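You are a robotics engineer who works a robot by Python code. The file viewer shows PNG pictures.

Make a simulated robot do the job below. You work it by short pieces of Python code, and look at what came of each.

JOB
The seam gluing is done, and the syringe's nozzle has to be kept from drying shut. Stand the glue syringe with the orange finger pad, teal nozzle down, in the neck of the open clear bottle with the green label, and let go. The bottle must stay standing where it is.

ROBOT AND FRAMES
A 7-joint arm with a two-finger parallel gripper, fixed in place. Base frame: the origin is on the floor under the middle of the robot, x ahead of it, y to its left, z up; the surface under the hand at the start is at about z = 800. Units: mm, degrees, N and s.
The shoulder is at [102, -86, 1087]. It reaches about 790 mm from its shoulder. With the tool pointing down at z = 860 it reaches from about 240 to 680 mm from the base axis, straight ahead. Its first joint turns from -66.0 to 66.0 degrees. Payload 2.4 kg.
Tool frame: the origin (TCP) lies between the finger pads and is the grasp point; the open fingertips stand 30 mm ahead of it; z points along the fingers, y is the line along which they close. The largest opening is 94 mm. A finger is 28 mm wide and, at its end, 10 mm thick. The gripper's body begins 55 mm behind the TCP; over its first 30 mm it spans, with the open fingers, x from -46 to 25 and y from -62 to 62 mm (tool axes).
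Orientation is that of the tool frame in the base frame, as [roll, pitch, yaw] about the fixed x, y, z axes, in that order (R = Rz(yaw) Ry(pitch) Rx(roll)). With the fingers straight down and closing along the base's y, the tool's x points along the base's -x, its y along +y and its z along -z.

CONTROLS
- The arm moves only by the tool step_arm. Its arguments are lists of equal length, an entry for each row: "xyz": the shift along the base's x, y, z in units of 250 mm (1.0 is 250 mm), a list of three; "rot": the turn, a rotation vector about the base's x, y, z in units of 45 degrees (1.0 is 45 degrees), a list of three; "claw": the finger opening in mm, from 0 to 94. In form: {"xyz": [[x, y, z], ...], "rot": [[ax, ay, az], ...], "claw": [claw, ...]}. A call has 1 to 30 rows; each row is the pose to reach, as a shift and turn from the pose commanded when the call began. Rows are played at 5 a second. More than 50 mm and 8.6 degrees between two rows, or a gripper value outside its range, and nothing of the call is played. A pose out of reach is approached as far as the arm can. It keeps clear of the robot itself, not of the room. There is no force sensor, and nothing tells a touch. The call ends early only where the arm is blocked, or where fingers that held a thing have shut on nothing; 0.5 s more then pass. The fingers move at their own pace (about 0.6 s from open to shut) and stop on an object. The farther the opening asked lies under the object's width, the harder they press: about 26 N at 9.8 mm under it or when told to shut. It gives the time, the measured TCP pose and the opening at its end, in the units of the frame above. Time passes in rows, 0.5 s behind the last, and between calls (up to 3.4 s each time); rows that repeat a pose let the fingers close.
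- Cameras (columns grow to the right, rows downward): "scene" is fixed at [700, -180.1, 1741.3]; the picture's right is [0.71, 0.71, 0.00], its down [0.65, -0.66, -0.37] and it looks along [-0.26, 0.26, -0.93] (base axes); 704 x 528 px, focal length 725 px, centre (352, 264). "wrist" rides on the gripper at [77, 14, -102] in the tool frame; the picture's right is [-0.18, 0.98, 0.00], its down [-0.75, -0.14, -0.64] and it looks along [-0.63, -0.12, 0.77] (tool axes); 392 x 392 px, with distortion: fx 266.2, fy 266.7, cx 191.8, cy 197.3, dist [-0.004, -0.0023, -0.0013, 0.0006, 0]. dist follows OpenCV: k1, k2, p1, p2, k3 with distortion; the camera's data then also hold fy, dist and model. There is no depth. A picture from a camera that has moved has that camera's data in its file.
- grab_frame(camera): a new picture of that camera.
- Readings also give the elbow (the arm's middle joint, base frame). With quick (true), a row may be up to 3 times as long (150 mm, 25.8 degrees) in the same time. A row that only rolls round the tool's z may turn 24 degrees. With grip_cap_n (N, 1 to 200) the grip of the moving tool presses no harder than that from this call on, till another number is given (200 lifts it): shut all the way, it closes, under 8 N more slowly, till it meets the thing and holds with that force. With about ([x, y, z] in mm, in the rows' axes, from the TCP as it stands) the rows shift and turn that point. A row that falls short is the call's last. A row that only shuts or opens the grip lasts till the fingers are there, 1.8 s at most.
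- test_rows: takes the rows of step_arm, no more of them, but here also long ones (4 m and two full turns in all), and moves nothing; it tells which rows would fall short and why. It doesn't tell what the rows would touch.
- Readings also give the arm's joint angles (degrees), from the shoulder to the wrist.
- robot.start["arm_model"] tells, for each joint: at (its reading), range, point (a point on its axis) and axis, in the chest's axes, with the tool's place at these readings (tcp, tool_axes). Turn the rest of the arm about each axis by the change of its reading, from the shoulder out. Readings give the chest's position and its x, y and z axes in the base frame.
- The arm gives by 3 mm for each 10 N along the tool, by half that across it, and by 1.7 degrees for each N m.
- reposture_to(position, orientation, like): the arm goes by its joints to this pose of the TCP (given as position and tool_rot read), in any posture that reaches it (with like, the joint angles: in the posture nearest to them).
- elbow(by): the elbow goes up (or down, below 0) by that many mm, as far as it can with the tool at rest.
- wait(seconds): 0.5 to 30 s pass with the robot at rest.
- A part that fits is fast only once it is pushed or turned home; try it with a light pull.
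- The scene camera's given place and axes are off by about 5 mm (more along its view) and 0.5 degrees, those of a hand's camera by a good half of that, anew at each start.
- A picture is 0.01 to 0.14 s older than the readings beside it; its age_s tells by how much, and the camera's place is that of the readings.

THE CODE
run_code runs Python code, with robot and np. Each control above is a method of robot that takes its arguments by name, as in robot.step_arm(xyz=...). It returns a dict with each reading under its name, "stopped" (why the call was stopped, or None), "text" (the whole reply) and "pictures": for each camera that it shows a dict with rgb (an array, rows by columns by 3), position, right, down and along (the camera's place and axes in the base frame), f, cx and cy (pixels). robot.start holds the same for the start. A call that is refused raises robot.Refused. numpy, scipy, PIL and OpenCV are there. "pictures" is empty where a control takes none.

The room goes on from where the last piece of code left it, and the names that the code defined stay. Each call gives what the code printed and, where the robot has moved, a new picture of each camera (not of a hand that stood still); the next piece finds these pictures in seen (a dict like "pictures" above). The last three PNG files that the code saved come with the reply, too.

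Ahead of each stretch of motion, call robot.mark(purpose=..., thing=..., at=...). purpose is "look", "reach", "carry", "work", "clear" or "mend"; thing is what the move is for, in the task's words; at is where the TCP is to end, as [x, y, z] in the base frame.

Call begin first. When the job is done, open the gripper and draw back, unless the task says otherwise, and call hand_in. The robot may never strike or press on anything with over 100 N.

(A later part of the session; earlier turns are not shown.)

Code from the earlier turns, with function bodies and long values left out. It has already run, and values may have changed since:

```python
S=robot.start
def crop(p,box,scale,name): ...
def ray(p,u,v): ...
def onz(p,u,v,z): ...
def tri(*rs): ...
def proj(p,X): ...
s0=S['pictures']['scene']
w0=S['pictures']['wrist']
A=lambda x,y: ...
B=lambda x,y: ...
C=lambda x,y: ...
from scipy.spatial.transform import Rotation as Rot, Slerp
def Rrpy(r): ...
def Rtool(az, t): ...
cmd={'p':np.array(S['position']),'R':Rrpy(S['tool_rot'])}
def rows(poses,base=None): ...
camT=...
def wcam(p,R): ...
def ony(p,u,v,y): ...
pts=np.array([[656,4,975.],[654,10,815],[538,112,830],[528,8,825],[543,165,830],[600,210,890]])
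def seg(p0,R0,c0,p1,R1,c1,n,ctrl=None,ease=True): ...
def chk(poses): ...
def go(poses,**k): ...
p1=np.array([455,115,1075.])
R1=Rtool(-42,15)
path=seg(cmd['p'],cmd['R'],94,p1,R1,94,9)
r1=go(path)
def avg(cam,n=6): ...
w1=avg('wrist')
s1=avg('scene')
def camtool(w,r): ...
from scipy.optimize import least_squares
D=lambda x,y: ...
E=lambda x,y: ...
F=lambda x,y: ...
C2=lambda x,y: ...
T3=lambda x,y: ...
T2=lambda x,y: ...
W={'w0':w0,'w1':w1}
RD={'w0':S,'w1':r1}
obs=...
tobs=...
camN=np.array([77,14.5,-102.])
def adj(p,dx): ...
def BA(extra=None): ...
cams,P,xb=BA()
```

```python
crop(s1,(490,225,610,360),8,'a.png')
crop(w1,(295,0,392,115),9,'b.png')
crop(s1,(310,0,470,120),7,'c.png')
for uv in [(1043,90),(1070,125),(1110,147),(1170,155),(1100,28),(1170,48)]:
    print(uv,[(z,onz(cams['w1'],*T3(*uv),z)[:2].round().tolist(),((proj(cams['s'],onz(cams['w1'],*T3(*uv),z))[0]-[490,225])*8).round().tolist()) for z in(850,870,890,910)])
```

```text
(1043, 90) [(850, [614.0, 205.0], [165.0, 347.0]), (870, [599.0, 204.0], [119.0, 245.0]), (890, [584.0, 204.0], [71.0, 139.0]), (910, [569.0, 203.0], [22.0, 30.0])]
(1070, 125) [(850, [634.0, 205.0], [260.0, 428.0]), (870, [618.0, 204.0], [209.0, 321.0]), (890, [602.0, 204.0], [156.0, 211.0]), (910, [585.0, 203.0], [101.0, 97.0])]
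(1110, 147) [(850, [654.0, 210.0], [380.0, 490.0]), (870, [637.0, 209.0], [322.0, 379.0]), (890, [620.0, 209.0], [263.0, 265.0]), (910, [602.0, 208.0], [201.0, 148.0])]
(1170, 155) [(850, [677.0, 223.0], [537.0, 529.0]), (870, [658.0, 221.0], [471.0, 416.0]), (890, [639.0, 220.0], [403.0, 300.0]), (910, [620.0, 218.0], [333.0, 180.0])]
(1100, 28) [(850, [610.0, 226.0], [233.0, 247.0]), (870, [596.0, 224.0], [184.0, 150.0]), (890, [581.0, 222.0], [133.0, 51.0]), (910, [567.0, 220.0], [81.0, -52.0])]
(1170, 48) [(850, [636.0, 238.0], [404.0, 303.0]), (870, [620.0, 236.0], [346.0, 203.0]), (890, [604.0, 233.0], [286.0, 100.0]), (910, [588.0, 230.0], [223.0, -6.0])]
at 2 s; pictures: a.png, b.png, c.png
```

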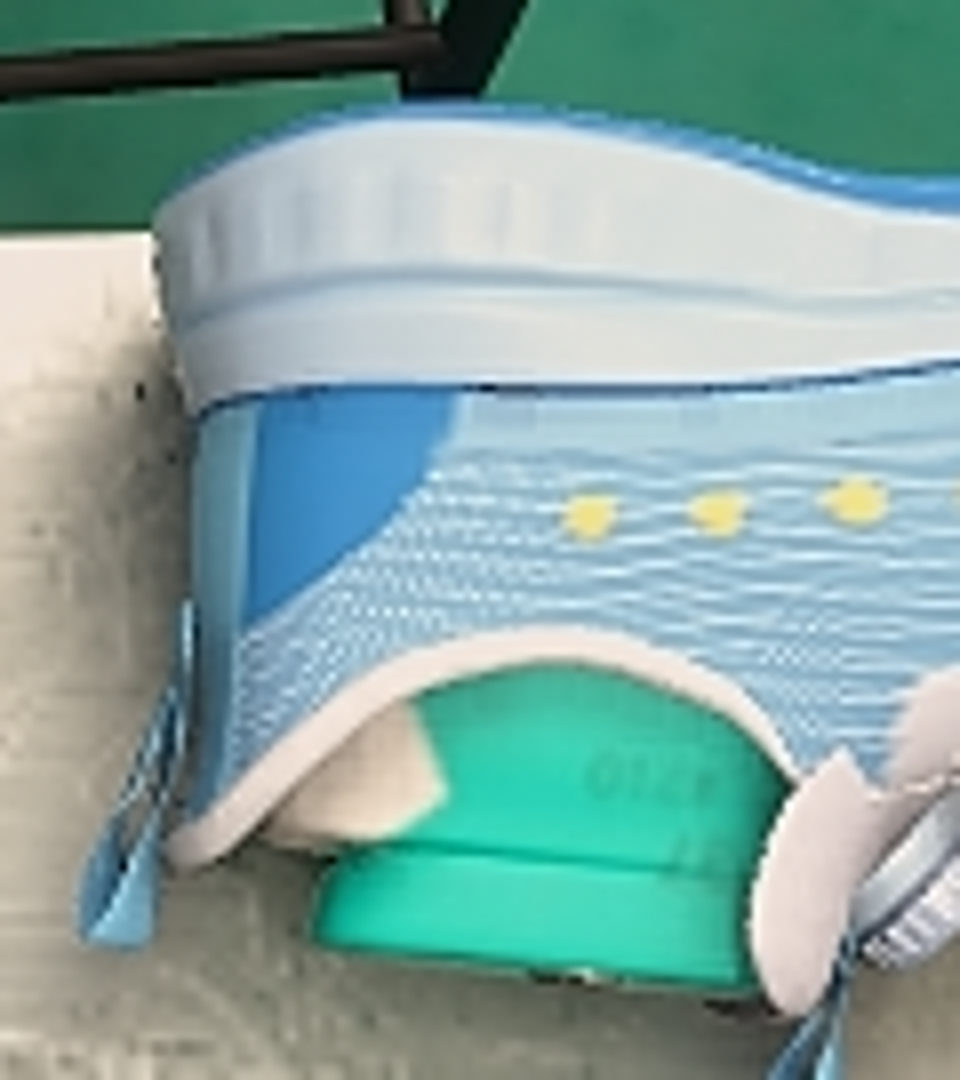

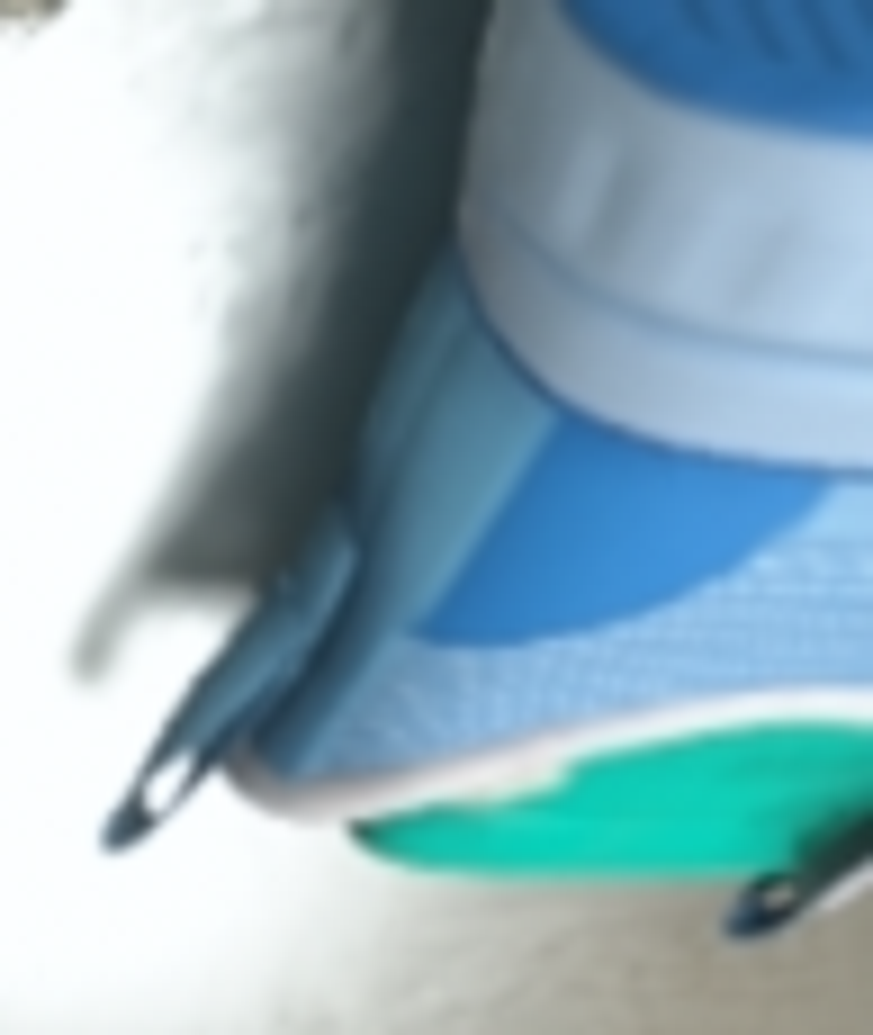

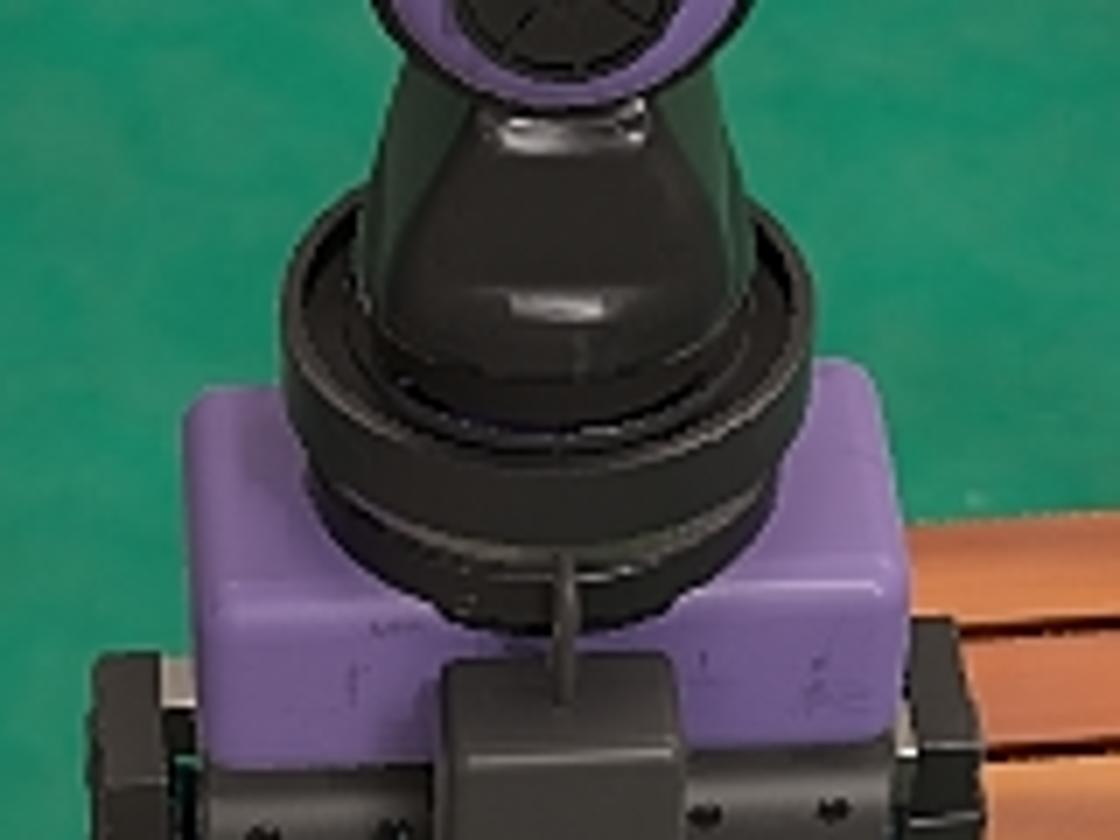

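```python
Rg=Rtool(-96,20)
padc=np.array([550.1,106.4,816.3])
pg=padc-Rg@np.array([0,0,24.])
print(pg,proj(wcam(pg,Rg),np.array([P['tip'],padc,P['thumb']])), wcam(pg,Rg)['position'])
ph=pg-Rg[:,2]*55
print(ph,proj(wcam(ph,Rg),np.array([P['tip'],padc,P['thumb']])))
path=seg(cmd['p'],cmd['R'],94,ph-[0,1.5,0],Rg,70,10,ctrl=ph-Rg[:,2]*90)
print(chk(path),robot.test_rows(**rows(path))['text'])
r2=go(path)
w2=avg('wrist');s2=avg('scene')
print(camtool(w2,r2))
crop(w2,(60,0,340,260),4,'a.png')
crop(s2,(340,120,560,380),4,'b.png')
```

```text
[550.96 114.56 838.85] [[209.53 230.2 ]
 [187.78 158.98]
 [166.33  89.91]] [578.81 219.75 909.43]
[552.92 133.27 890.54] [[206.86 191.42]
 [188.71 117.92]
 [173.58  57.19]]
(np.float64(28.125177559603326), np.float64(6.722494189185899)) every row is in reach
time_s: 4.8
position: [553.4, 134.2, 890.3]
tool_rot: [-179.8, 20.1, 84.1]
finger_gap: 69.8
joint angles: [6.8, -33.9, 60.2, 73.3, -19.6, 59.5, 134.9]
elbow: [370.8, 104.5, 1240.9]
joints allow a turn about the tool's z of: [30.0, -300.0]
chest position: [0.0, -0.3, 1120.1]
chest axes: [[1.0, 0.0, 0.0], [0.0, 1.0, 0.0], [0.0, 0.0, 1.0]] None
cmd [552.92 131.77 890.54] err [ 0.48  2.43 -0.24] [-0.08  0.2   0.03]
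(array([  76.64,   14.31, -102.21]), array([-63.34, -11.84,  76.48]), array([-18.62,  98.25,  -0.21]))
at 5 s; pictures: scene, wrist, a.png, b.png
```

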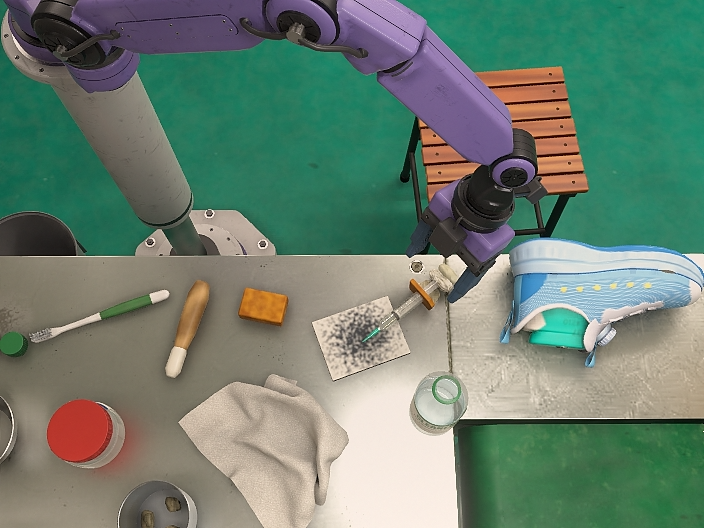

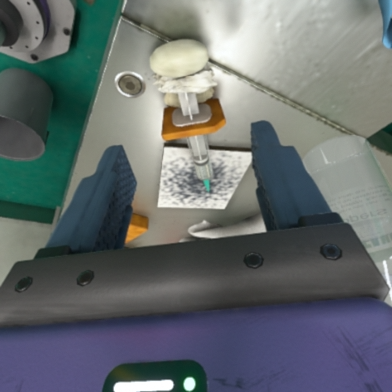

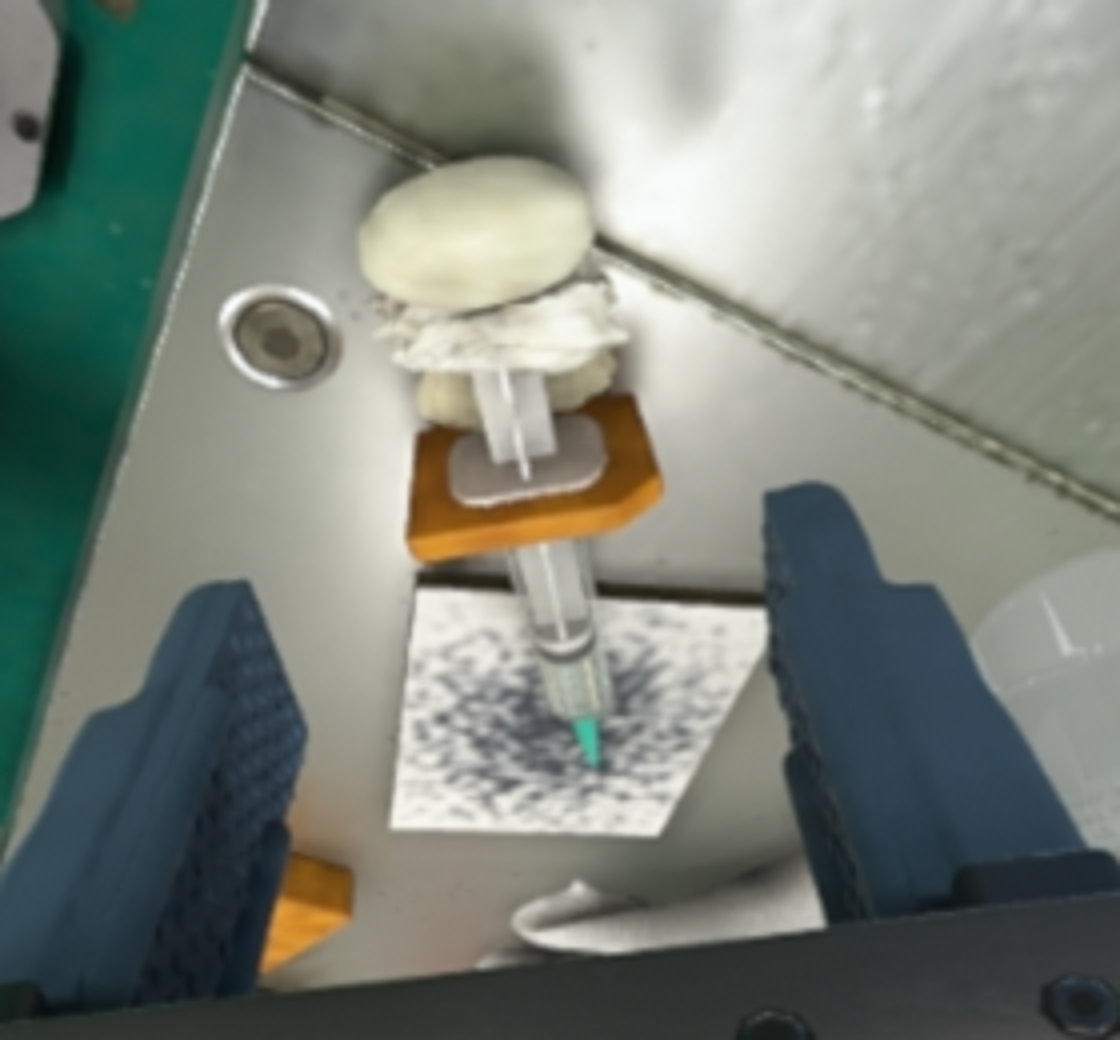

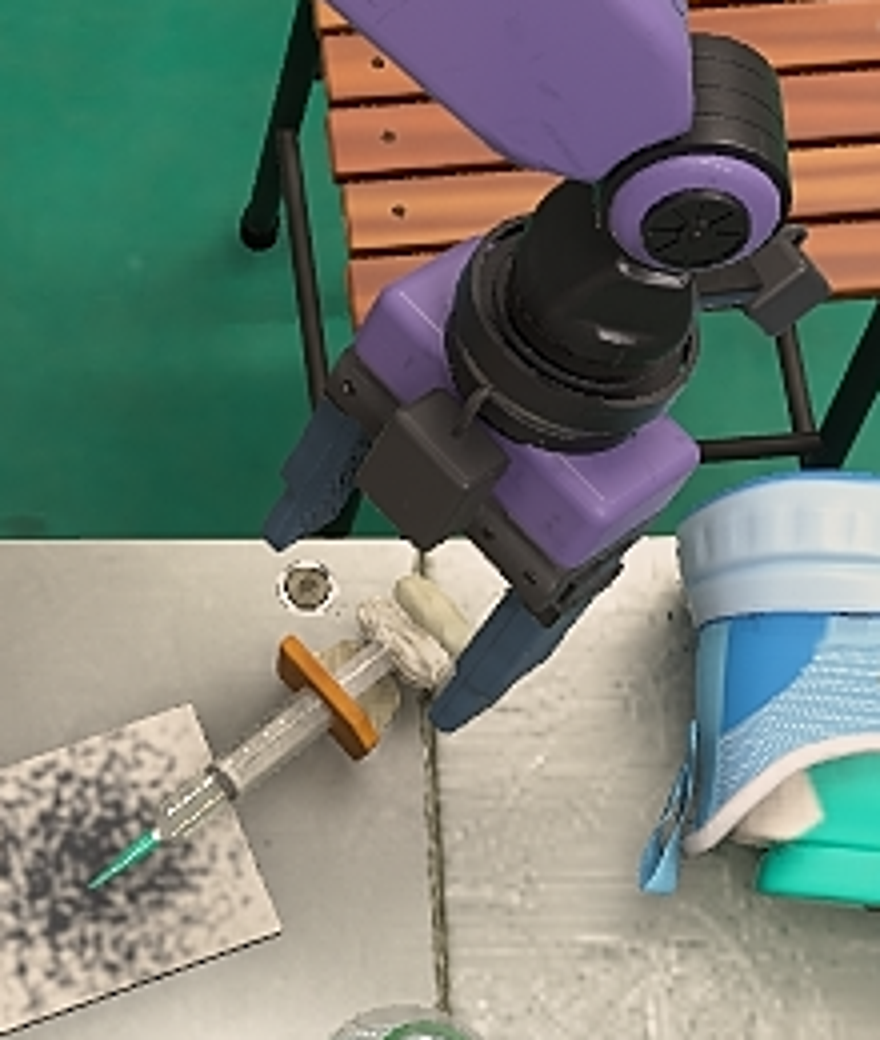

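```python
crop(w2,(145,85,265,215),9,'a.png')
crop(s2,(395,240,475,315),13,'b.png')
crop(w1,(212,22,262,78),18,'c.png')
```

```text
at 5 s; pictures: a.png, b.png, c.png
```

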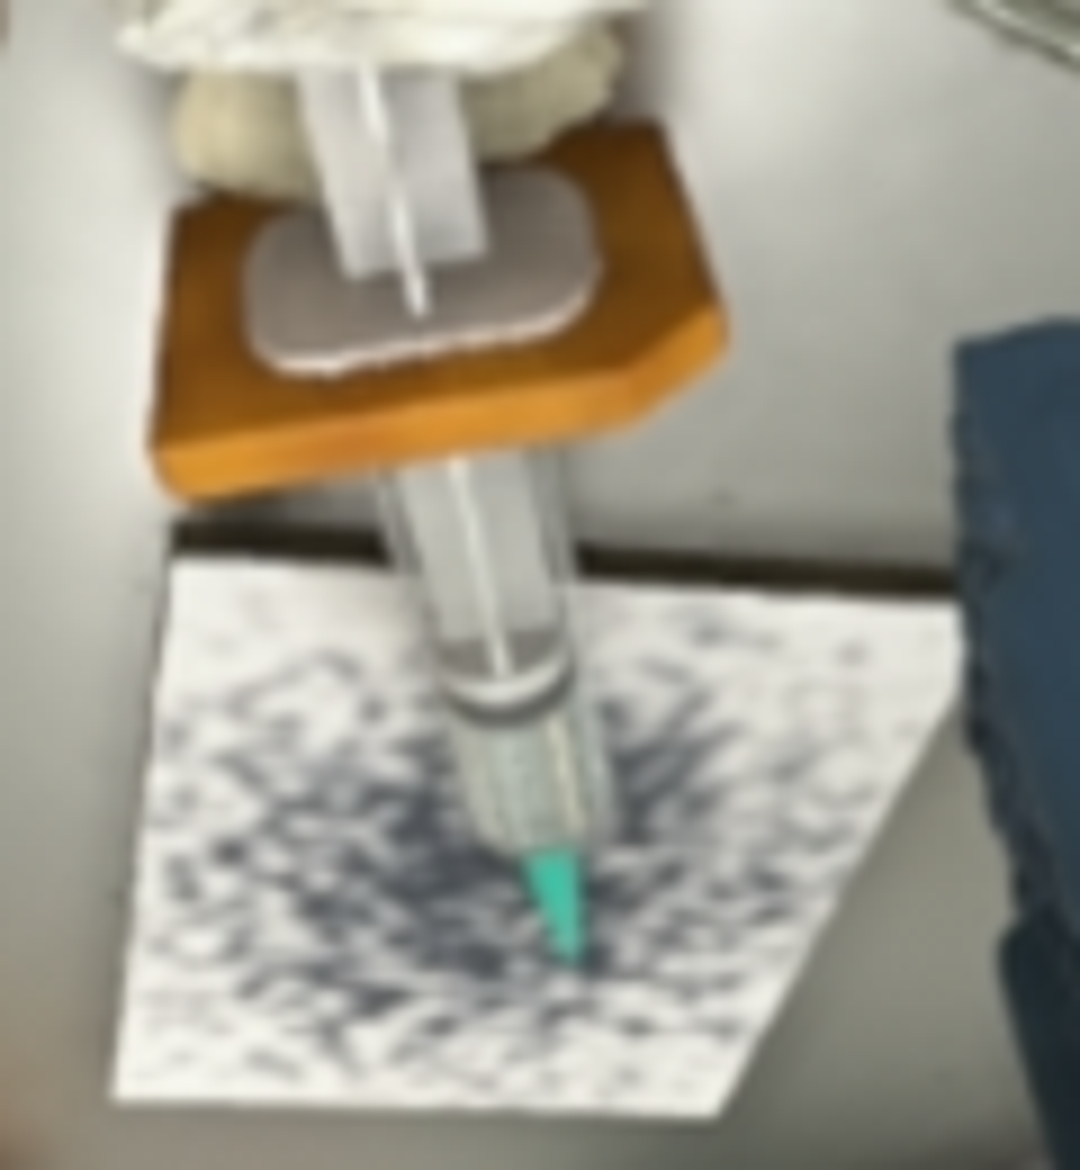

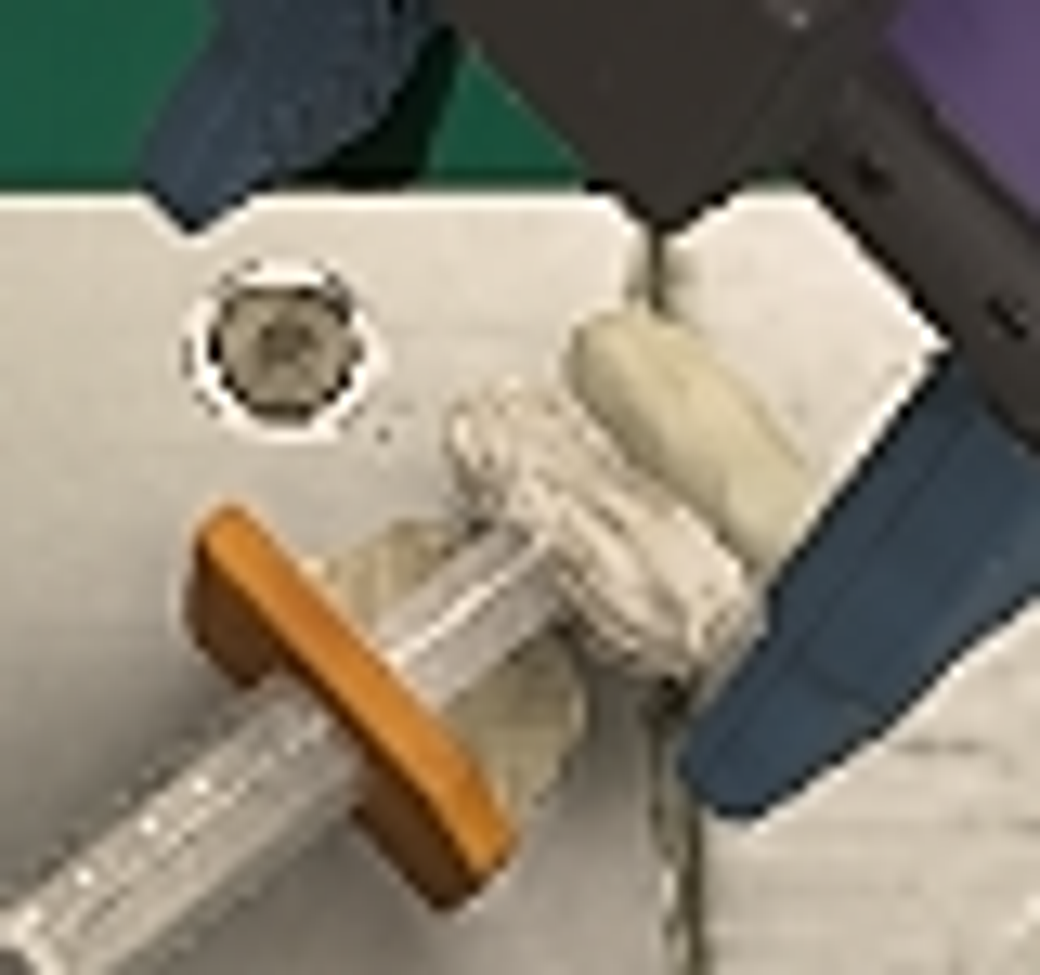

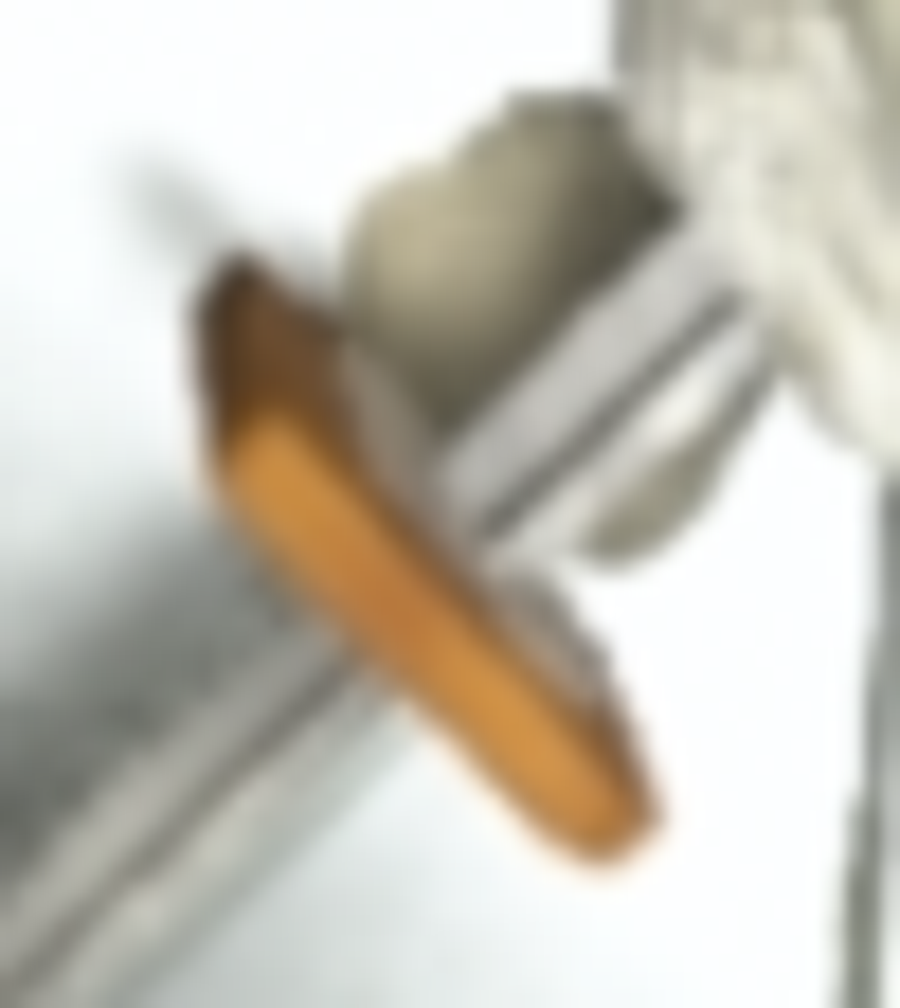

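```python
Gc=lambda x,y:(145+x/9,85+y/9)
H=lambda x,y:(395+x/13,240+y/13)
I_=lambda x,y:(212+x/18,22+y/18)
J=lambda x,y:(60+x/4,y/4)
W['w2']=w2;RD['w2']=r2
obs['bolt']['w2']=J(281,340)
obs['card1']['w2']=Gc(168,556);obs['card3']['w2']=Gc(108,1104);obs['card4']['w2']=Gc(720,1119)
obs['tip']['w2']=Gc(572,966);obs['piston']['w2']=Gc(506,682);obs['thumb']['w2']=J(477,235)
obs['pTLb']={'s':H(236,500),'w1':I_(275,405),'w2':Gc(150,452)}
obs['pTRb']={'s':H(520,842),'w1':I_(655,822),'w2':Gc(724,305)}
obs['pCutb']={'s':H(468,755),'w2':Gc(622,372)}
obs['pBLb']={'w1':I_(240,248),'w2':Gc(170,208)}
obs['speck']={'s':A(536,645),'w1':D(757,662),'w2':Gc(724,497)}
obs['seam']={'s':A(838,40),'w2':J(247,62)}
tobs+= [('w2','s',[-14,-35,30],H(192,238),.7),('w2','s',[-14,35,30],H(678,778),.7),('w2','w',[13,-35,30],J(247,579),1.5),('w2','w',[-14,-35,30],J(306,728),1.5),('w2','w',[13,35,30],J(764,492),1.5)]
cams,P,xb=BA(lambda P:np.r_[(P['mouth'][:2]-P['ring'][:2])/.2,[(P['card%d'%i][2]-P['card1'][2])/.3 for i in(2,3,4)],(P['speck'][2]-P['seam'][2])/.4])
ax=P['tip']-P['thumb'];ax/=np.linalg.norm(ax);print(ax,np.degrees(np.arctan2(ax[1],ax[0])),np.degrees(np.arcsin(ax[2])))
def onpl(p,uv,X,n):
    o,d=ray(p,*uv);return o+d*((X-o)@n)/(d@n)
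for uv in[(150,452),(622,372),(724,305),(662,120),(170,208),(418,265)]: print(onpl(cams['w2'],Gc(*uv),(P['pTLb']+P['pTRb'])/2,ax))
```

```text
cost 25.59495597393562 scene [-1.59  2.96 -0.35 -0.76  0.2   0.09] wrist [ 1.48 -0.69  1.15 -0.01 -0.06 -0.1 ] frames [-0.4   0.18  0.11 -0.02 -0.05 -0.01  0.03  0.29 -0.01 -0.02 -0.02  0.03
 -0.65 -0.24 -0.08  0.03  0.01 -0.03]
bolt [516.55 134.69 801.31] [0.72 0.74 1.26] [0.5, 0.4, 0.2, 0.2]
card1 [517.63  74.8  807.1 ] [0.7  0.75 1.19] [0.5, 0.7, 0.2, 0.4]
card2 [593.36  38.85 807.09] [0.86 0.88 1.22] [0.3, 0.4, 0.7]
card3 [471.15 -23.4  807.13] [0.79 0.87 1.2 ] [0.2, 0.4, 0.3, 0.4]
card4 [547.19 -59.3  807.24] [0.81 0.94 1.22] [0.4, 0.1, 0.6, 0.3]
tip [539.71   2.99 816.27] [0.74 0.87 1.25] [0.5, 0.9, 0.2, 0.3]
noz [543.67  29.7  816.63] [0.81 0.84 1.53] [0.3, 0.5, 0.4]
piston [545.52  58.76 817.29] [0.97 1.22 1.67] [0.3, 0.1, 0.4, 0.2]
ring [666.57   1.76 951.41] [0.89 0.86 1.24] [0.1, 0.4, 0.2]
mouth [666.57   1.75 968.11] [0.91 0.88 2.01] [1.1, 0.6]
cloth [ 445.32 -235.18  801.93] [1.13 1.27 1.83] [0.3, 0.1, 0.3]
padc [550.89 105.73 815.46] [1.34 1.19 2.73] [0.2, 0.6, 0.3]
block1 [397.28 -87.45 816.26] [0.9  1.05 1.58] [0.4, 1.2, 0.2]
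block2 [446.41 -54.46 817.61] [0.87 0.94 1.51] [0.8, 0.5, 0.4]
thumb [556.31 152.02 817.42] [0.87 1.06 1.84] [0.5, 0.9, 0.5]
pTLb [529.37 110.13 828.57] [0.67 0.75 1.13] [0.1, 0.3, 0.2]
pTRb [573.8  104.67 823.08] [0.67 0.81 1.19] [0.4, 0.4, 0.0]
pCutb [565.52 106.37 828.92] [0.68 0.88 1.21] [0.4, 0.2]
pBLb [531.16 109.49 801.98] [0.72 0.91 1.4 ] [0.2, 0.1]
speck [568.69  58.61 801.37] [0.71 0.86 1.28] [0.2, 0.2, 0.1]
seam [532.22 174.77 801.45] [0.76 0.75 1.32] [0.4, 0.1]
[ 0.03 -0.46  0.67 -0.31 -0.32  0.   -0.47 -0.09 -1.24  0.46  0.48  0.71
 -0.35 -0.48  0.48 -0.08  0.83  0.92  0.03 -0.29  0.01 -0.02 -0.02  0.11
  0.48 -0.21]
[-0.11 -0.99 -0.01] -96.356775383383 -0.43739847225794926
[529.39 109.85 828.44]
[565.59 105.82 828.36]
[573.82 104.94 823.37]
[571.49 105.36 802.37]
[531.23 109.84 802.32]
[551.07 107.55 813.64]
at 5 s; pictures: none, as the robot has not moved
```

```python
cmd['p']=cmd['p']+[0.1,2.4,0]
Rg=Rtool(-96.4,20)
pg=np.array([551.7,110.9,839.])
robot.mark(purpose='reach',thing='glue syringe with the orange finger pad',at=pg.tolist())
path=seg(cmd['p'],cmd['R'],70,pg,Rg,58,6)+[(pg,Rg,0)]
print(chk(path))
r3=go(path,grip_cap_n=16)
w3=avg('wrist');s3=avg('scene')
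print(camtool(w3,r3))
crop(w3,(60,20,340,280),4,'a.png')
crop(s3,(340,160,560,380),5,'b.png')
```

```text
(np.float64(11.521871443503246), np.float64(0.08148148148148161))
time_s: 7.5
position: [550.9, 111.0, 840.4]
tool_rot: [-179.9, 20.0, 83.7]
finger_gap: 45.3
joint angles: [8.2, -33.1, 66.0, 74.1, -21.6, 52.6, 136.2]
elbow: [382.5, 97.5, 1214.4]
joints allow a turn about the tool's z of: [30.0, -300.0]
chest position: [0.0, -0.3, 1120.1]
chest axes: [[1.0, 0.0, 0.0], [0.0, 1.0, 0.0], [0.0, 0.0, 1.0]] None
cmd [551.7 110.9 839. ] err [-0.8  0.1  1.4] [0.01 0.09 0.07]
(array([  77.94,   15.06, -101.72]), array([-63.1 , -11.82,  76.66]), array([-18.55,  98.27,  -0.11]))
at 8 s; pictures: scene, wrist, a.png, b.png
```

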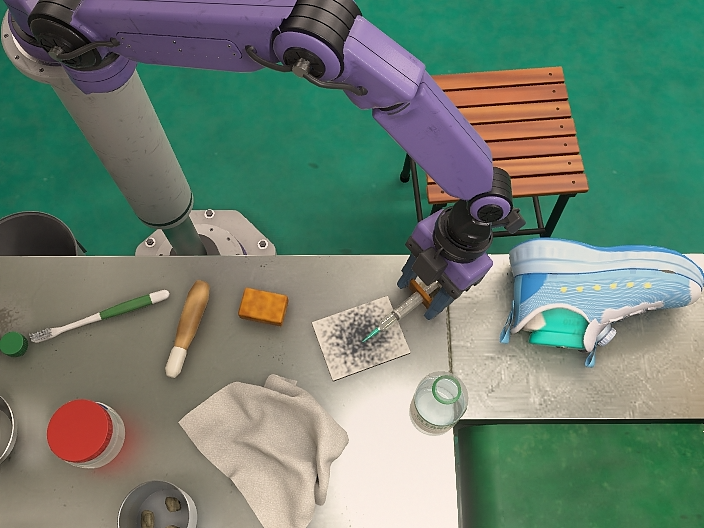

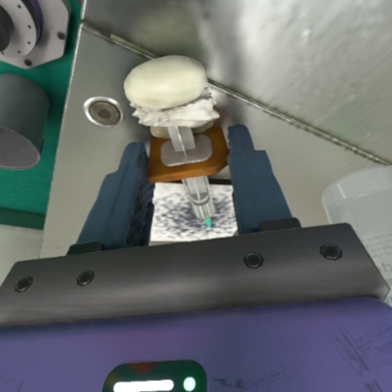

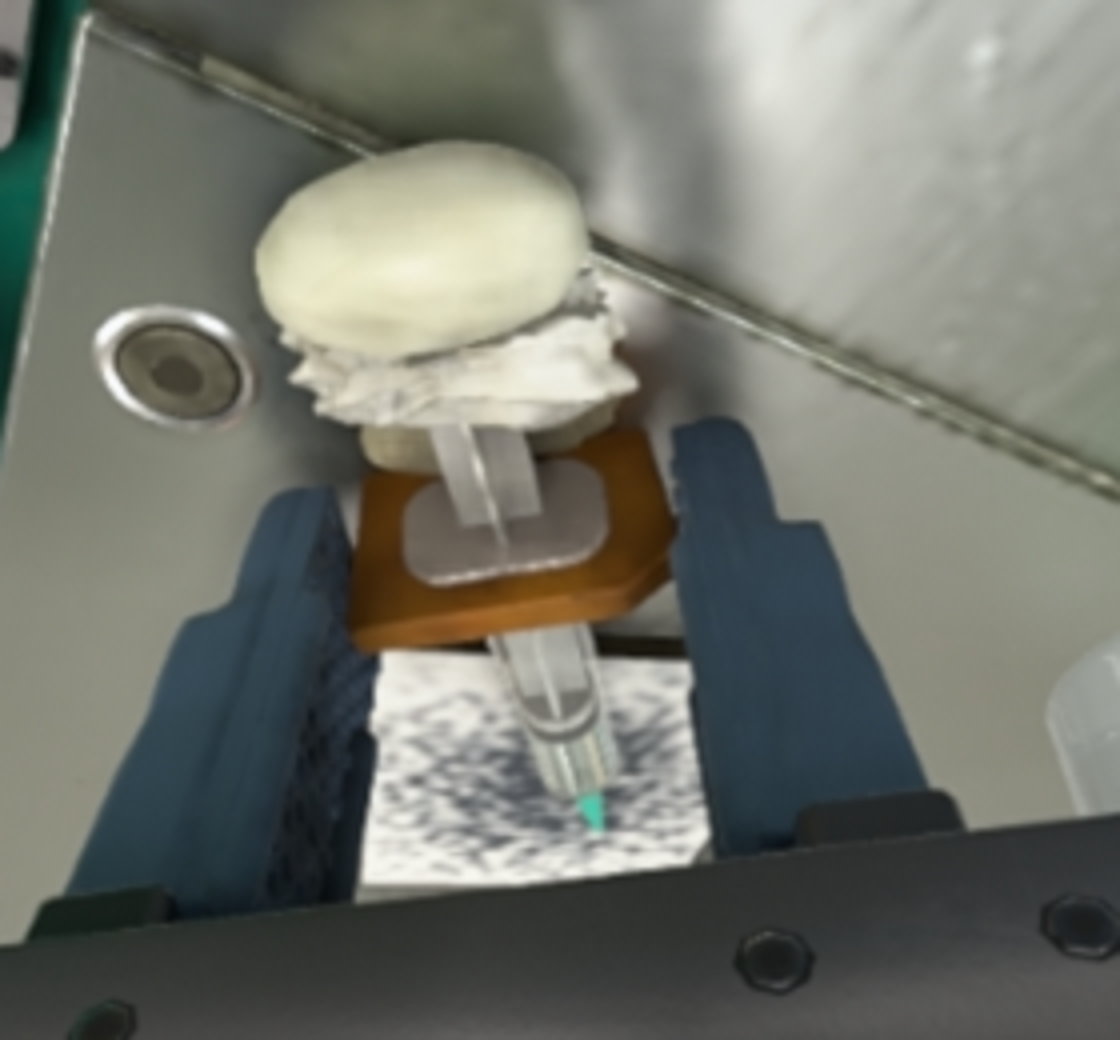

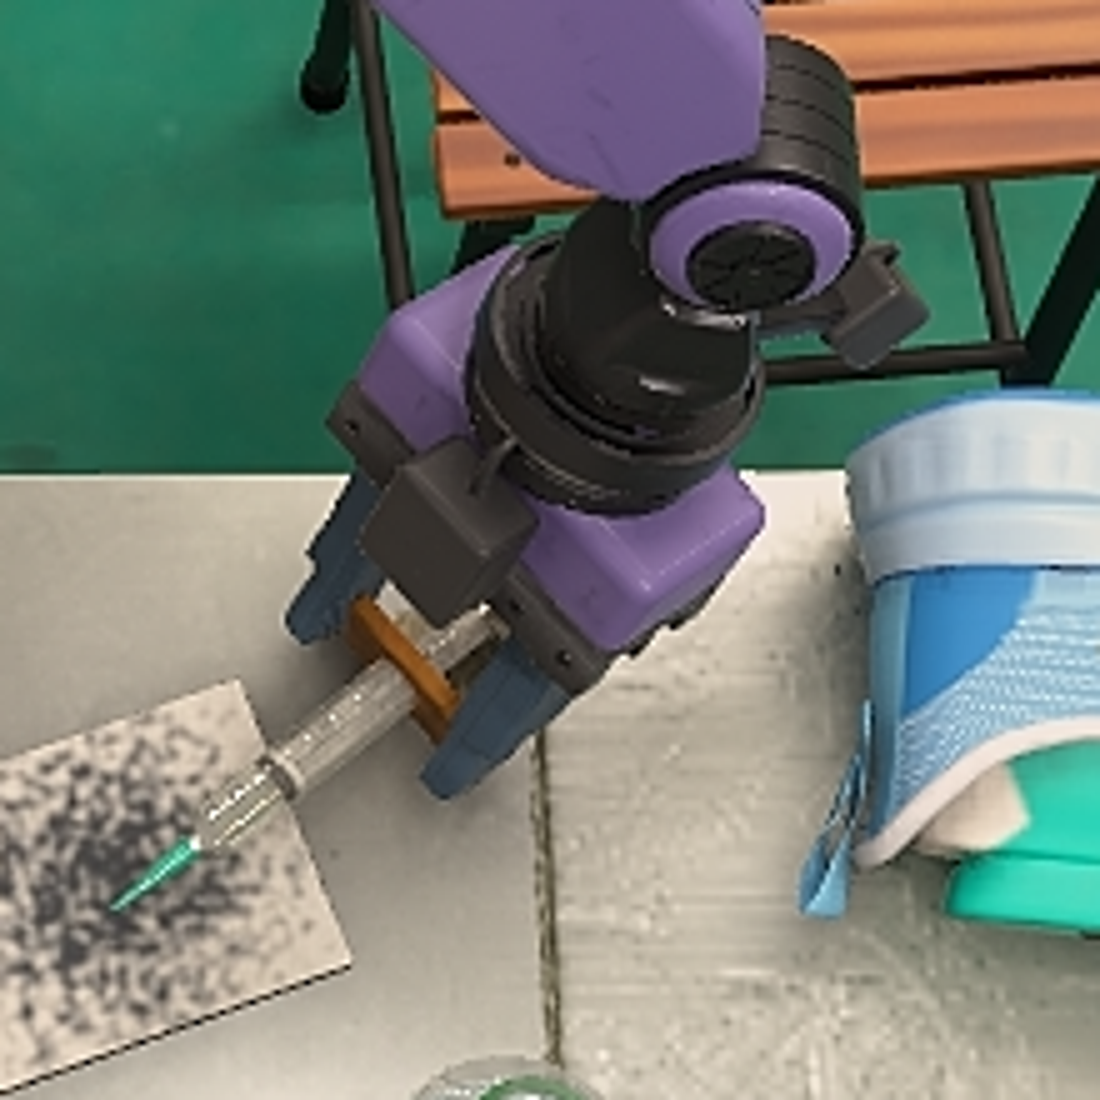

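```python
K=lambda x,y:(60+x/4,20+y/4)
c3=adj(w3,xb[6:12])
print(proj(c3,np.array([P['tip'],P['bolt'],P['seam'],P['thumb'],P['pTLb']])),K(598,828),K(177,371),K(86,12),K(422,248),K(346,632))
tipW=tri(ray(c3,*K(598,828)),ray(cams['s'],340+113/5,160+909/5));print(tipW)
tipT=Rg.T@(tipW[0]-pg)
backT=Rg.T@(np.array([551.3,107.5,816.3])-pg)
thumbT=Rg.T@(P['thumb']-pg)
axT=(tipT-backT)/np.linalg.norm(tipT-backT)
print(tipT,backT,axT,np.degrees(np.arctan2(axT[2],-axT[0])))
Rp=Rtool(-50,70)
mouth=P['mouth'].copy()
pa=mouth+[0,0,18]-Rp@tipT
print(pa,Rp@axT)
n=16;sl=Slerp([0,1],Rot.from_matrix([Rg,Rp]));path=[]
c1=pg+[0,0,150];c2=pa+[-75,60,25]
for i in range(1,n+1):
    s=i/n;s=0.3*s+0.7*(3*s*s-2*s**3)
    p=(1-s)**3*pg+3*s*(1-s)**2*c1+3*s*s*(1-s)*c2+s**3*pa
    q=np.clip((i-1)/(n-1.),0,1);q=0.7*q+0.3*(3*q*q-2*q**3)
    R=sl(q).as_matrix();path.append((p,R,0))
    t=p+R@tipT;print(p,t,round(np.linalg.norm(t[:2]-mouth[:2])),p+R@camN)
print(chk(path),robot.test_rows(**rows(path+[(pa-[0,0,120],Rp,0)]))['text'])
```

```text
[[210.56 229.83]
 [105.62 114.45]
 [ 83.53  24.28]
 [167.33  84.6 ]
 [147.99 179.31]] (209.5, 227.0) (104.25, 112.75) (81.5, 23.0) (165.5, 82.0) (146.5, 178.0)
(array([539.35,   3.31, 813.59]), [0.2, 0.2])
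[-93.07  -0.28  60.92] [ 4.55 -0.02 22.5 ] [-0.93 -0.    0.37] 21.482343639702215
[609.53  70.17 919.49] [ 0.42 -0.51  0.75]
[551.67 110.94 850.57] [539.32   3.35 825.15] 127 [578.03 215.9  920.08]
[551.5  111.13 866.81] [543.59   2.16 845.95] 123 [572.9  219.92 932.01]
[551.14 111.57 885.24] [548.27   1.47 869.7 ] 118 [566.8  224.25 945.26]
[550.63 112.25 903.47] [553.26   1.46 893.93] 113 [559.87 228.61 957.48]
[550.16 113.04 919.57] [558.61   2.16 916.59] 108 [552.42 232.66 966.78]
[550.03 113.68 932.18] [564.48   3.46 936.22] 102 [544.9  235.9  971.91]
[550.66 113.81 940.62] [571.13   5.07 952.  ] 95 [537.9  237.81 972.32]
[552.49 113.03 944.87] [578.86   6.63 963.74] 88 [532.02 237.87 968.12]
[555.91 110.99 945.41] [587.92   7.76 971.75] 79 [527.83 235.66 959.97]
[561.15 107.43 943.09] [598.4    8.16 976.72] 68 [525.72 230.94 948.93]
[568.2  102.32 938.94] [610.2    7.66 979.53] 57 [525.84 223.73 936.2 ]
[576.76  95.89 933.97] [622.95   6.32 981.05] 44 [527.99 214.4  922.99]
[586.18  88.62 929.03] [635.97   4.45 982.04] 31 [531.66 203.6  910.32]
[595.55  81.28 924.76] [648.33   2.59 983.03] 18 [535.98 192.32 898.98]
[603.73  74.79 921.52] [658.92   1.43 984.34] 8 [539.86 181.72 889.46]
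[609.53  70.17 919.49] [666.57   1.75 986.11] 0 [542.1  173.09 882.02]
(np.float64(18.4351379567026), np.float64(5.147453873557319)) every row is in reach
at 8 s; pictures: scene, wrist
```

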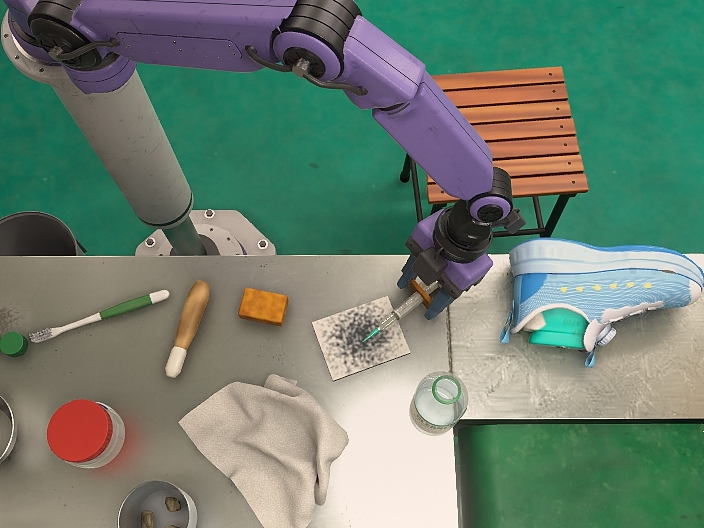

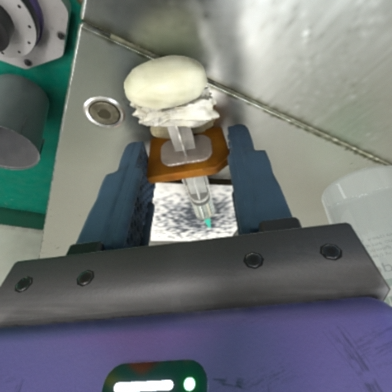

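```python
W['w3']=w3;RD['w3']=r3
obs['bolt']['w3']=K(177,371);obs['seam']['w3']=K(86,12);obs['tip']['w3']=K(598,830);obs['pTLb']['w3']=K(346,632)
ex=lambda P:np.r_[(P['mouth'][:2]-P['ring'][:2])/.2,[(P['card%d'%i][2]-P['card1'][2])/.3 for i in(2,3,4)],(P['speck'][2]-P['seam'][2])/.4]
cams,P,xb=BA(ex)
tipT=Rg.T@(P['tip']-pg);axT=(tipT-backT)/np.linalg.norm(tipT-backT)
print(tipT,backT,axT,np.degrees(np.arctan2(axT[2],-axT[0])))
mouth=P['mouth'].copy()
def carry(az,n=16):
    Rp=Rtool(az,-69.5);pa=mouth+[0,0,18]-Rp@tipT
    sl=Slerp([0,1],Rot.from_matrix([Rg,Rp]));path=[]
    c1=pg+[0,0,170];c2=pa+[-70,45,25]
    for i in range(1,n+1):
        s=i/n;s=0.5*s+0.5*(3*s*s-2*s**3)
        p=(1-s)**3*pg+3*s*(1-s)**2*c1+3*s*s*(1-s)*c2+s**3*pa
        q=np.clip((i-1)/(n-1.),0,1);q=0.7*q+0.3*(3*q*q-2*q**3)
        path.append((p,sl(q).as_matrix(),0))
    return path
for az in(-96,-110,-125,-140,-155,-170,-180):
    path=carry(az,18);pa,Rp,_=path[-1]
    print(az,pa,Rp@axT,chk(path),robot.test_rows(**rows(path+[(pa-[0,0,120],Rp,0)]))['text'])
```

```text
cost 27.82036126004033 scene [-1.35  3.24 -0.68 -0.74  0.18  0.09] wrist [ 1.54 -0.59  0.97  0.03 -0.07 -0.11] frames [-0.4   0.12  0.1  -0.01 -0.05 -0.01 -0.05  0.12  0.   -0.   -0.02  0.03
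 -0.95 -0.53  0.08  0.06  0.01 -0.04  0.48  0.35 -0.28 -0.04  0.01  0.01]
bolt [516.27 134.92 800.7 ] [0.65 0.69 1.02] [0.5, 0.4, 0.2, 0.2, 0.1]
card1 [517.36  74.93 806.47] [0.65 0.73 1.01] [0.5, 0.7, 0.2, 0.4]
card2 [593.17  38.98 806.47] [0.81 0.85 1.04] [0.3, 0.4, 0.7]
card3 [470.86 -23.35 806.5 ] [0.74 0.84 1.02] [0.2, 0.4, 0.2, 0.4]
card4 [546.97 -59.26 806.6 ] [0.76 0.9  1.04] [0.4, 0.1, 0.6, 0.2]
tip [539.52   3.02 815.05] [0.64 0.83 1.02] [0.4, 1.0, 0.1, 0.6, 0.5]
noz [543.45  29.81 816.03] [0.77 0.81 1.41] [0.3, 0.5, 0.4]
piston [545.29  58.89 816.73] [0.93 1.2  1.57] [0.3, 0.1, 0.4, 0.2]
ring [666.53   1.84 950.93] [0.84 0.83 1.16] [0.1, 0.4, 0.2]
mouth [666.53   1.84 967.65] [0.87 0.85 1.97] [1.1, 0.6]
cloth [ 445.01 -235.37  801.26] [1.1  1.21 1.72] [0.2, 0.1, 0.3]
padc [550.67 105.92 814.87] [1.32 1.18 2.67] [0.2, 0.6, 0.3]
block1 [396.91 -87.49 815.7 ] [0.86 1.02 1.49] [0.4, 1.2, 0.2]
block2 [446.09 -54.46 817.03] [0.83 0.92 1.41] [0.8, 0.5, 0.4]
thumb [556.08 152.25 816.94] [0.82 1.04 1.74] [0.4, 0.9, 0.5]
pTLb [529.12 110.33 828.23] [0.59 0.72 0.9 ] [0.1, 0.4, 0.2, 0.1]
pTRb [573.6  104.85 822.57] [0.61 0.78 1.05] [0.4, 0.4, 0.0]
pCutb [565.3  106.53 828.42] [0.62 0.86 1.08] [0.4, 0.2]
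pBLb [530.91 109.72 801.48] [0.67 0.89 1.26] [0.1, 0.1]
speck [568.48  58.78 800.84] [0.65 0.83 1.1 ] [0.2, 0.2, 0.1]
seam [531.87 174.99 800.95] [0.69 0.68 1.14] [0.4, 0.2, 0.1]
[-0.07 -0.42  0.72 -0.27 -0.3   0.04 -0.38 -0.09 -1.18  0.5   0.53  0.76
 -0.3  -0.44  0.5  -0.04  0.83  0.93 -0.07 -0.22  0.01 -0.02 -0.02  0.09
  0.44 -0.27]
[-93.82  -0.08  59.64] [ 4.55 -0.02 22.5 ] [-0.94 -0.    0.35] 20.681608415076138
-96 [ 664.21  -21.05 1094.42] [-0.  0. -1.] (np.float64(26.464665342931156), np.float64(6.051726837197)) every row is in reach
-110 [ 658.74  -19.81 1094.42] [ 0.  0. -1.] (np.float64(26.381867891412185), np.float64(6.106467246797006)) every row is in reach
-125 [ 653.4   -17.05 1094.42] [ 0.  0. -1.] (np.float64(26.277882644591312), np.float64(6.290193073505007)) every row is in reach
-140 [ 648.96  -13.01 1094.42] [ 0.  0. -1.] (np.float64(26.164901792566827), np.float64(6.592083349497108)) every row is in reach
-155 [ 645.72   -7.96 1094.42] [ 0.  0. -1.] (np.float64(26.050559361941204), np.float64(6.995973020834788)) every row is in reach
-170 [ 643.89   -2.24 1094.42] [ 0.  0. -1.] (np.float64(25.94268035218035), np.float64(7.484152497083702)) every row is in reach
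-180 [ 643.53    1.76 1094.42] [ 0.  0. -1.] (np.float64(25.878074475091854), np.float64(7.848021746878954)) every row is in reach
at 8 s; pictures: scene, wrist
```

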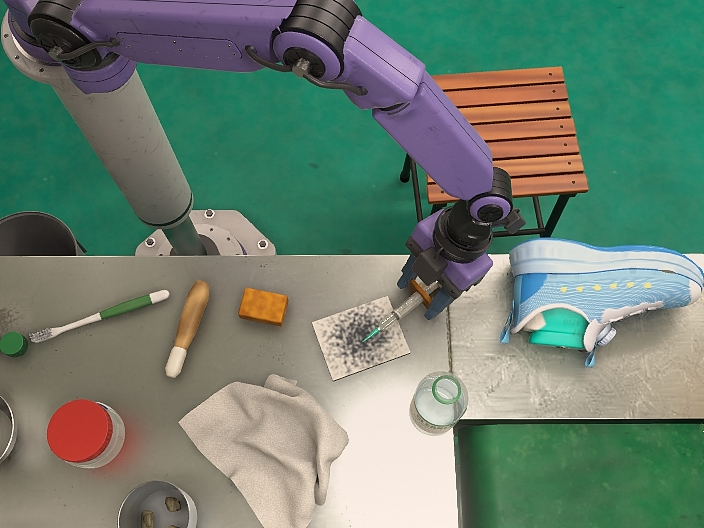

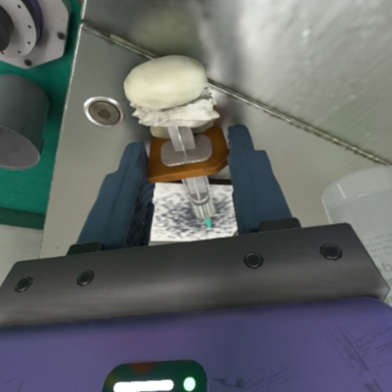

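```python
M=S['arm_model'];ch=np.array(S['chest position'])
def fk(q):
    Rm=np.eye(3);t=np.zeros(3);pts=[]
    for a,p,ax_,qq in zip(M['at'],M['point'],M['axis'],q):
        p=np.array(p);pts.append(Rm@p+t+ch)
        r=Rot.from_rotvec(np.array(ax_)*(qq-a),degrees=True).as_matrix()
        t=t+Rm@(p-r@p);Rm=Rm@r
    return Rm@M['tcp']+t+ch,Rm@np.array(M['tool_axes']).T,pts
def ik(p,R,q0):
    def f(q):
        a,b,_=fk(q);return np.r_[a-p,3*Rot.from_matrix(b@R.T).as_rotvec(degrees=True),0.03*(q-q0)]
    return least_squares(f,q0,bounds=np.array(M['range']).T).x
path=carry(-102,16);q=np.array(r3['joint angles'])
for p,R,_ in path:
    q=ik(p,R,q);t=p+R@tipT
    print(p.round(),t.round(),round(np.linalg.norm(t[:2]-mouth[:2])),q.round())
print(chk(path))
```

```text
[552. 111. 858.] [540.   3. 834.] 127 [  8. -33.  63.  75. -21.  54. 136.]
[553. 109. 881.] [540.   4. 848.] 126 [ 11. -34.  59.  78. -17.  52. 132.]
[554. 106. 907.] [542.   4. 865.] 125 [ 13. -35.  54.  81. -12.  51. 127.]
[557. 101. 935.] [545.   4. 883.] 122 [ 16. -35.  49.  83.  -6.  50. 121.]
[560.  94. 963.] [549.   3. 901.] 118 [ 18. -36.  45.  84.   1.  50. 114.]
[566.  85. 991.] [555.   1. 919.] 112 [ 21. -35.  41.  84.   9.  51. 107.]
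[ 572.   74. 1017.] [563.  -1. 936.] 104 [ 24. -35.  39.  83.  17.  53.  99.]
[ 581.   62. 1040.] [572.  -3. 950.] 95 [ 27. -34.  38.  81.  24.  56.  93.]
[ 590.   49. 1059.] [583.  -5. 963.] 84 [ 30. -33.  39.  78.  32.  60.  87.]
[ 600.   36. 1075.] [595.  -7. 972.] 72 [ 32. -31.  40.  74.  39.  64.  82.]
[ 612.   23. 1086.] [608.  -8. 979.] 60 [ 33. -29.  43.  71.  45.  68.  78.]
[ 623.   11. 1094.] [621.  -7. 984.] 46 [ 34. -27.  46.  66.  51.  72.  75.]
[ 634.    0. 1097.] [634.  -6. 986.] 33 [ 35. -26.  50.  62.  57.  76.  72.]
[ 645.   -9. 1098.] [646.  -4. 987.] 21 [ 35. -24.  54.  58.  62.  79.  71.]
[ 654.  -16. 1097.] [657.  -2. 986.] 10 [ 35. -22.  58.  54.  66.  82.  70.]
[ 662.  -21. 1094.] [667.   2. 986.] 0 [ 34. -20.  61.  50.  70.  84.  69.]
(np.float64(29.67474513283427), np.float64(6.8682567782751285))
at 8 s; pictures: none, as the robot has not moved
```

```python
pa,Rp,_=path[-1]
robot.mark(purpose='carry',thing='glue syringe into the neck of the open clear bottle',at=(pa-[0,0,117]).tolist())
r4=go(path)
w4=avg('wrist');s4=avg('scene')
print(camtool(w4,r4))
crop(w4,(60,20,340,280),4,'a.png')
crop(s4,(390,320,520,450),8,'b.png')
crop(w4,(175,190,245,250),14,'c.png')
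```

```text
time_s: 11.2
position: [661.1, -22.1, 1093.9]
tool_rot: [179.4, -69.5, 78.5]
finger_gap: 45.2
joint angles: [33.7, -19.5, 60.6, 51.1, 70.1, 84.3, 68.7]
elbow: [368.5, -140.7, 1240.7]
joints allow a turn about the tool's z of: [100.0, -260.0]
chest position: [0.0, -0.3, 1120.1]
chest axes: [[1.0, 0.0, 0.0], [0.0, 1.0, 0.0], [0.0, 0.0, 1.0]] None
cmd [ 661.83  -20.68 1094.42] err [-0.73 -1.42 -0.52] [-0.04 -0.21 -0.06]
(array([  80.11,   13.9 , -101.98]), array([-63.26, -12.  ,  76.52]), array([-18.53,  98.27,   0.09]))
at 11 s; pictures: scene, wrist, a.png, b.png, c.png
```

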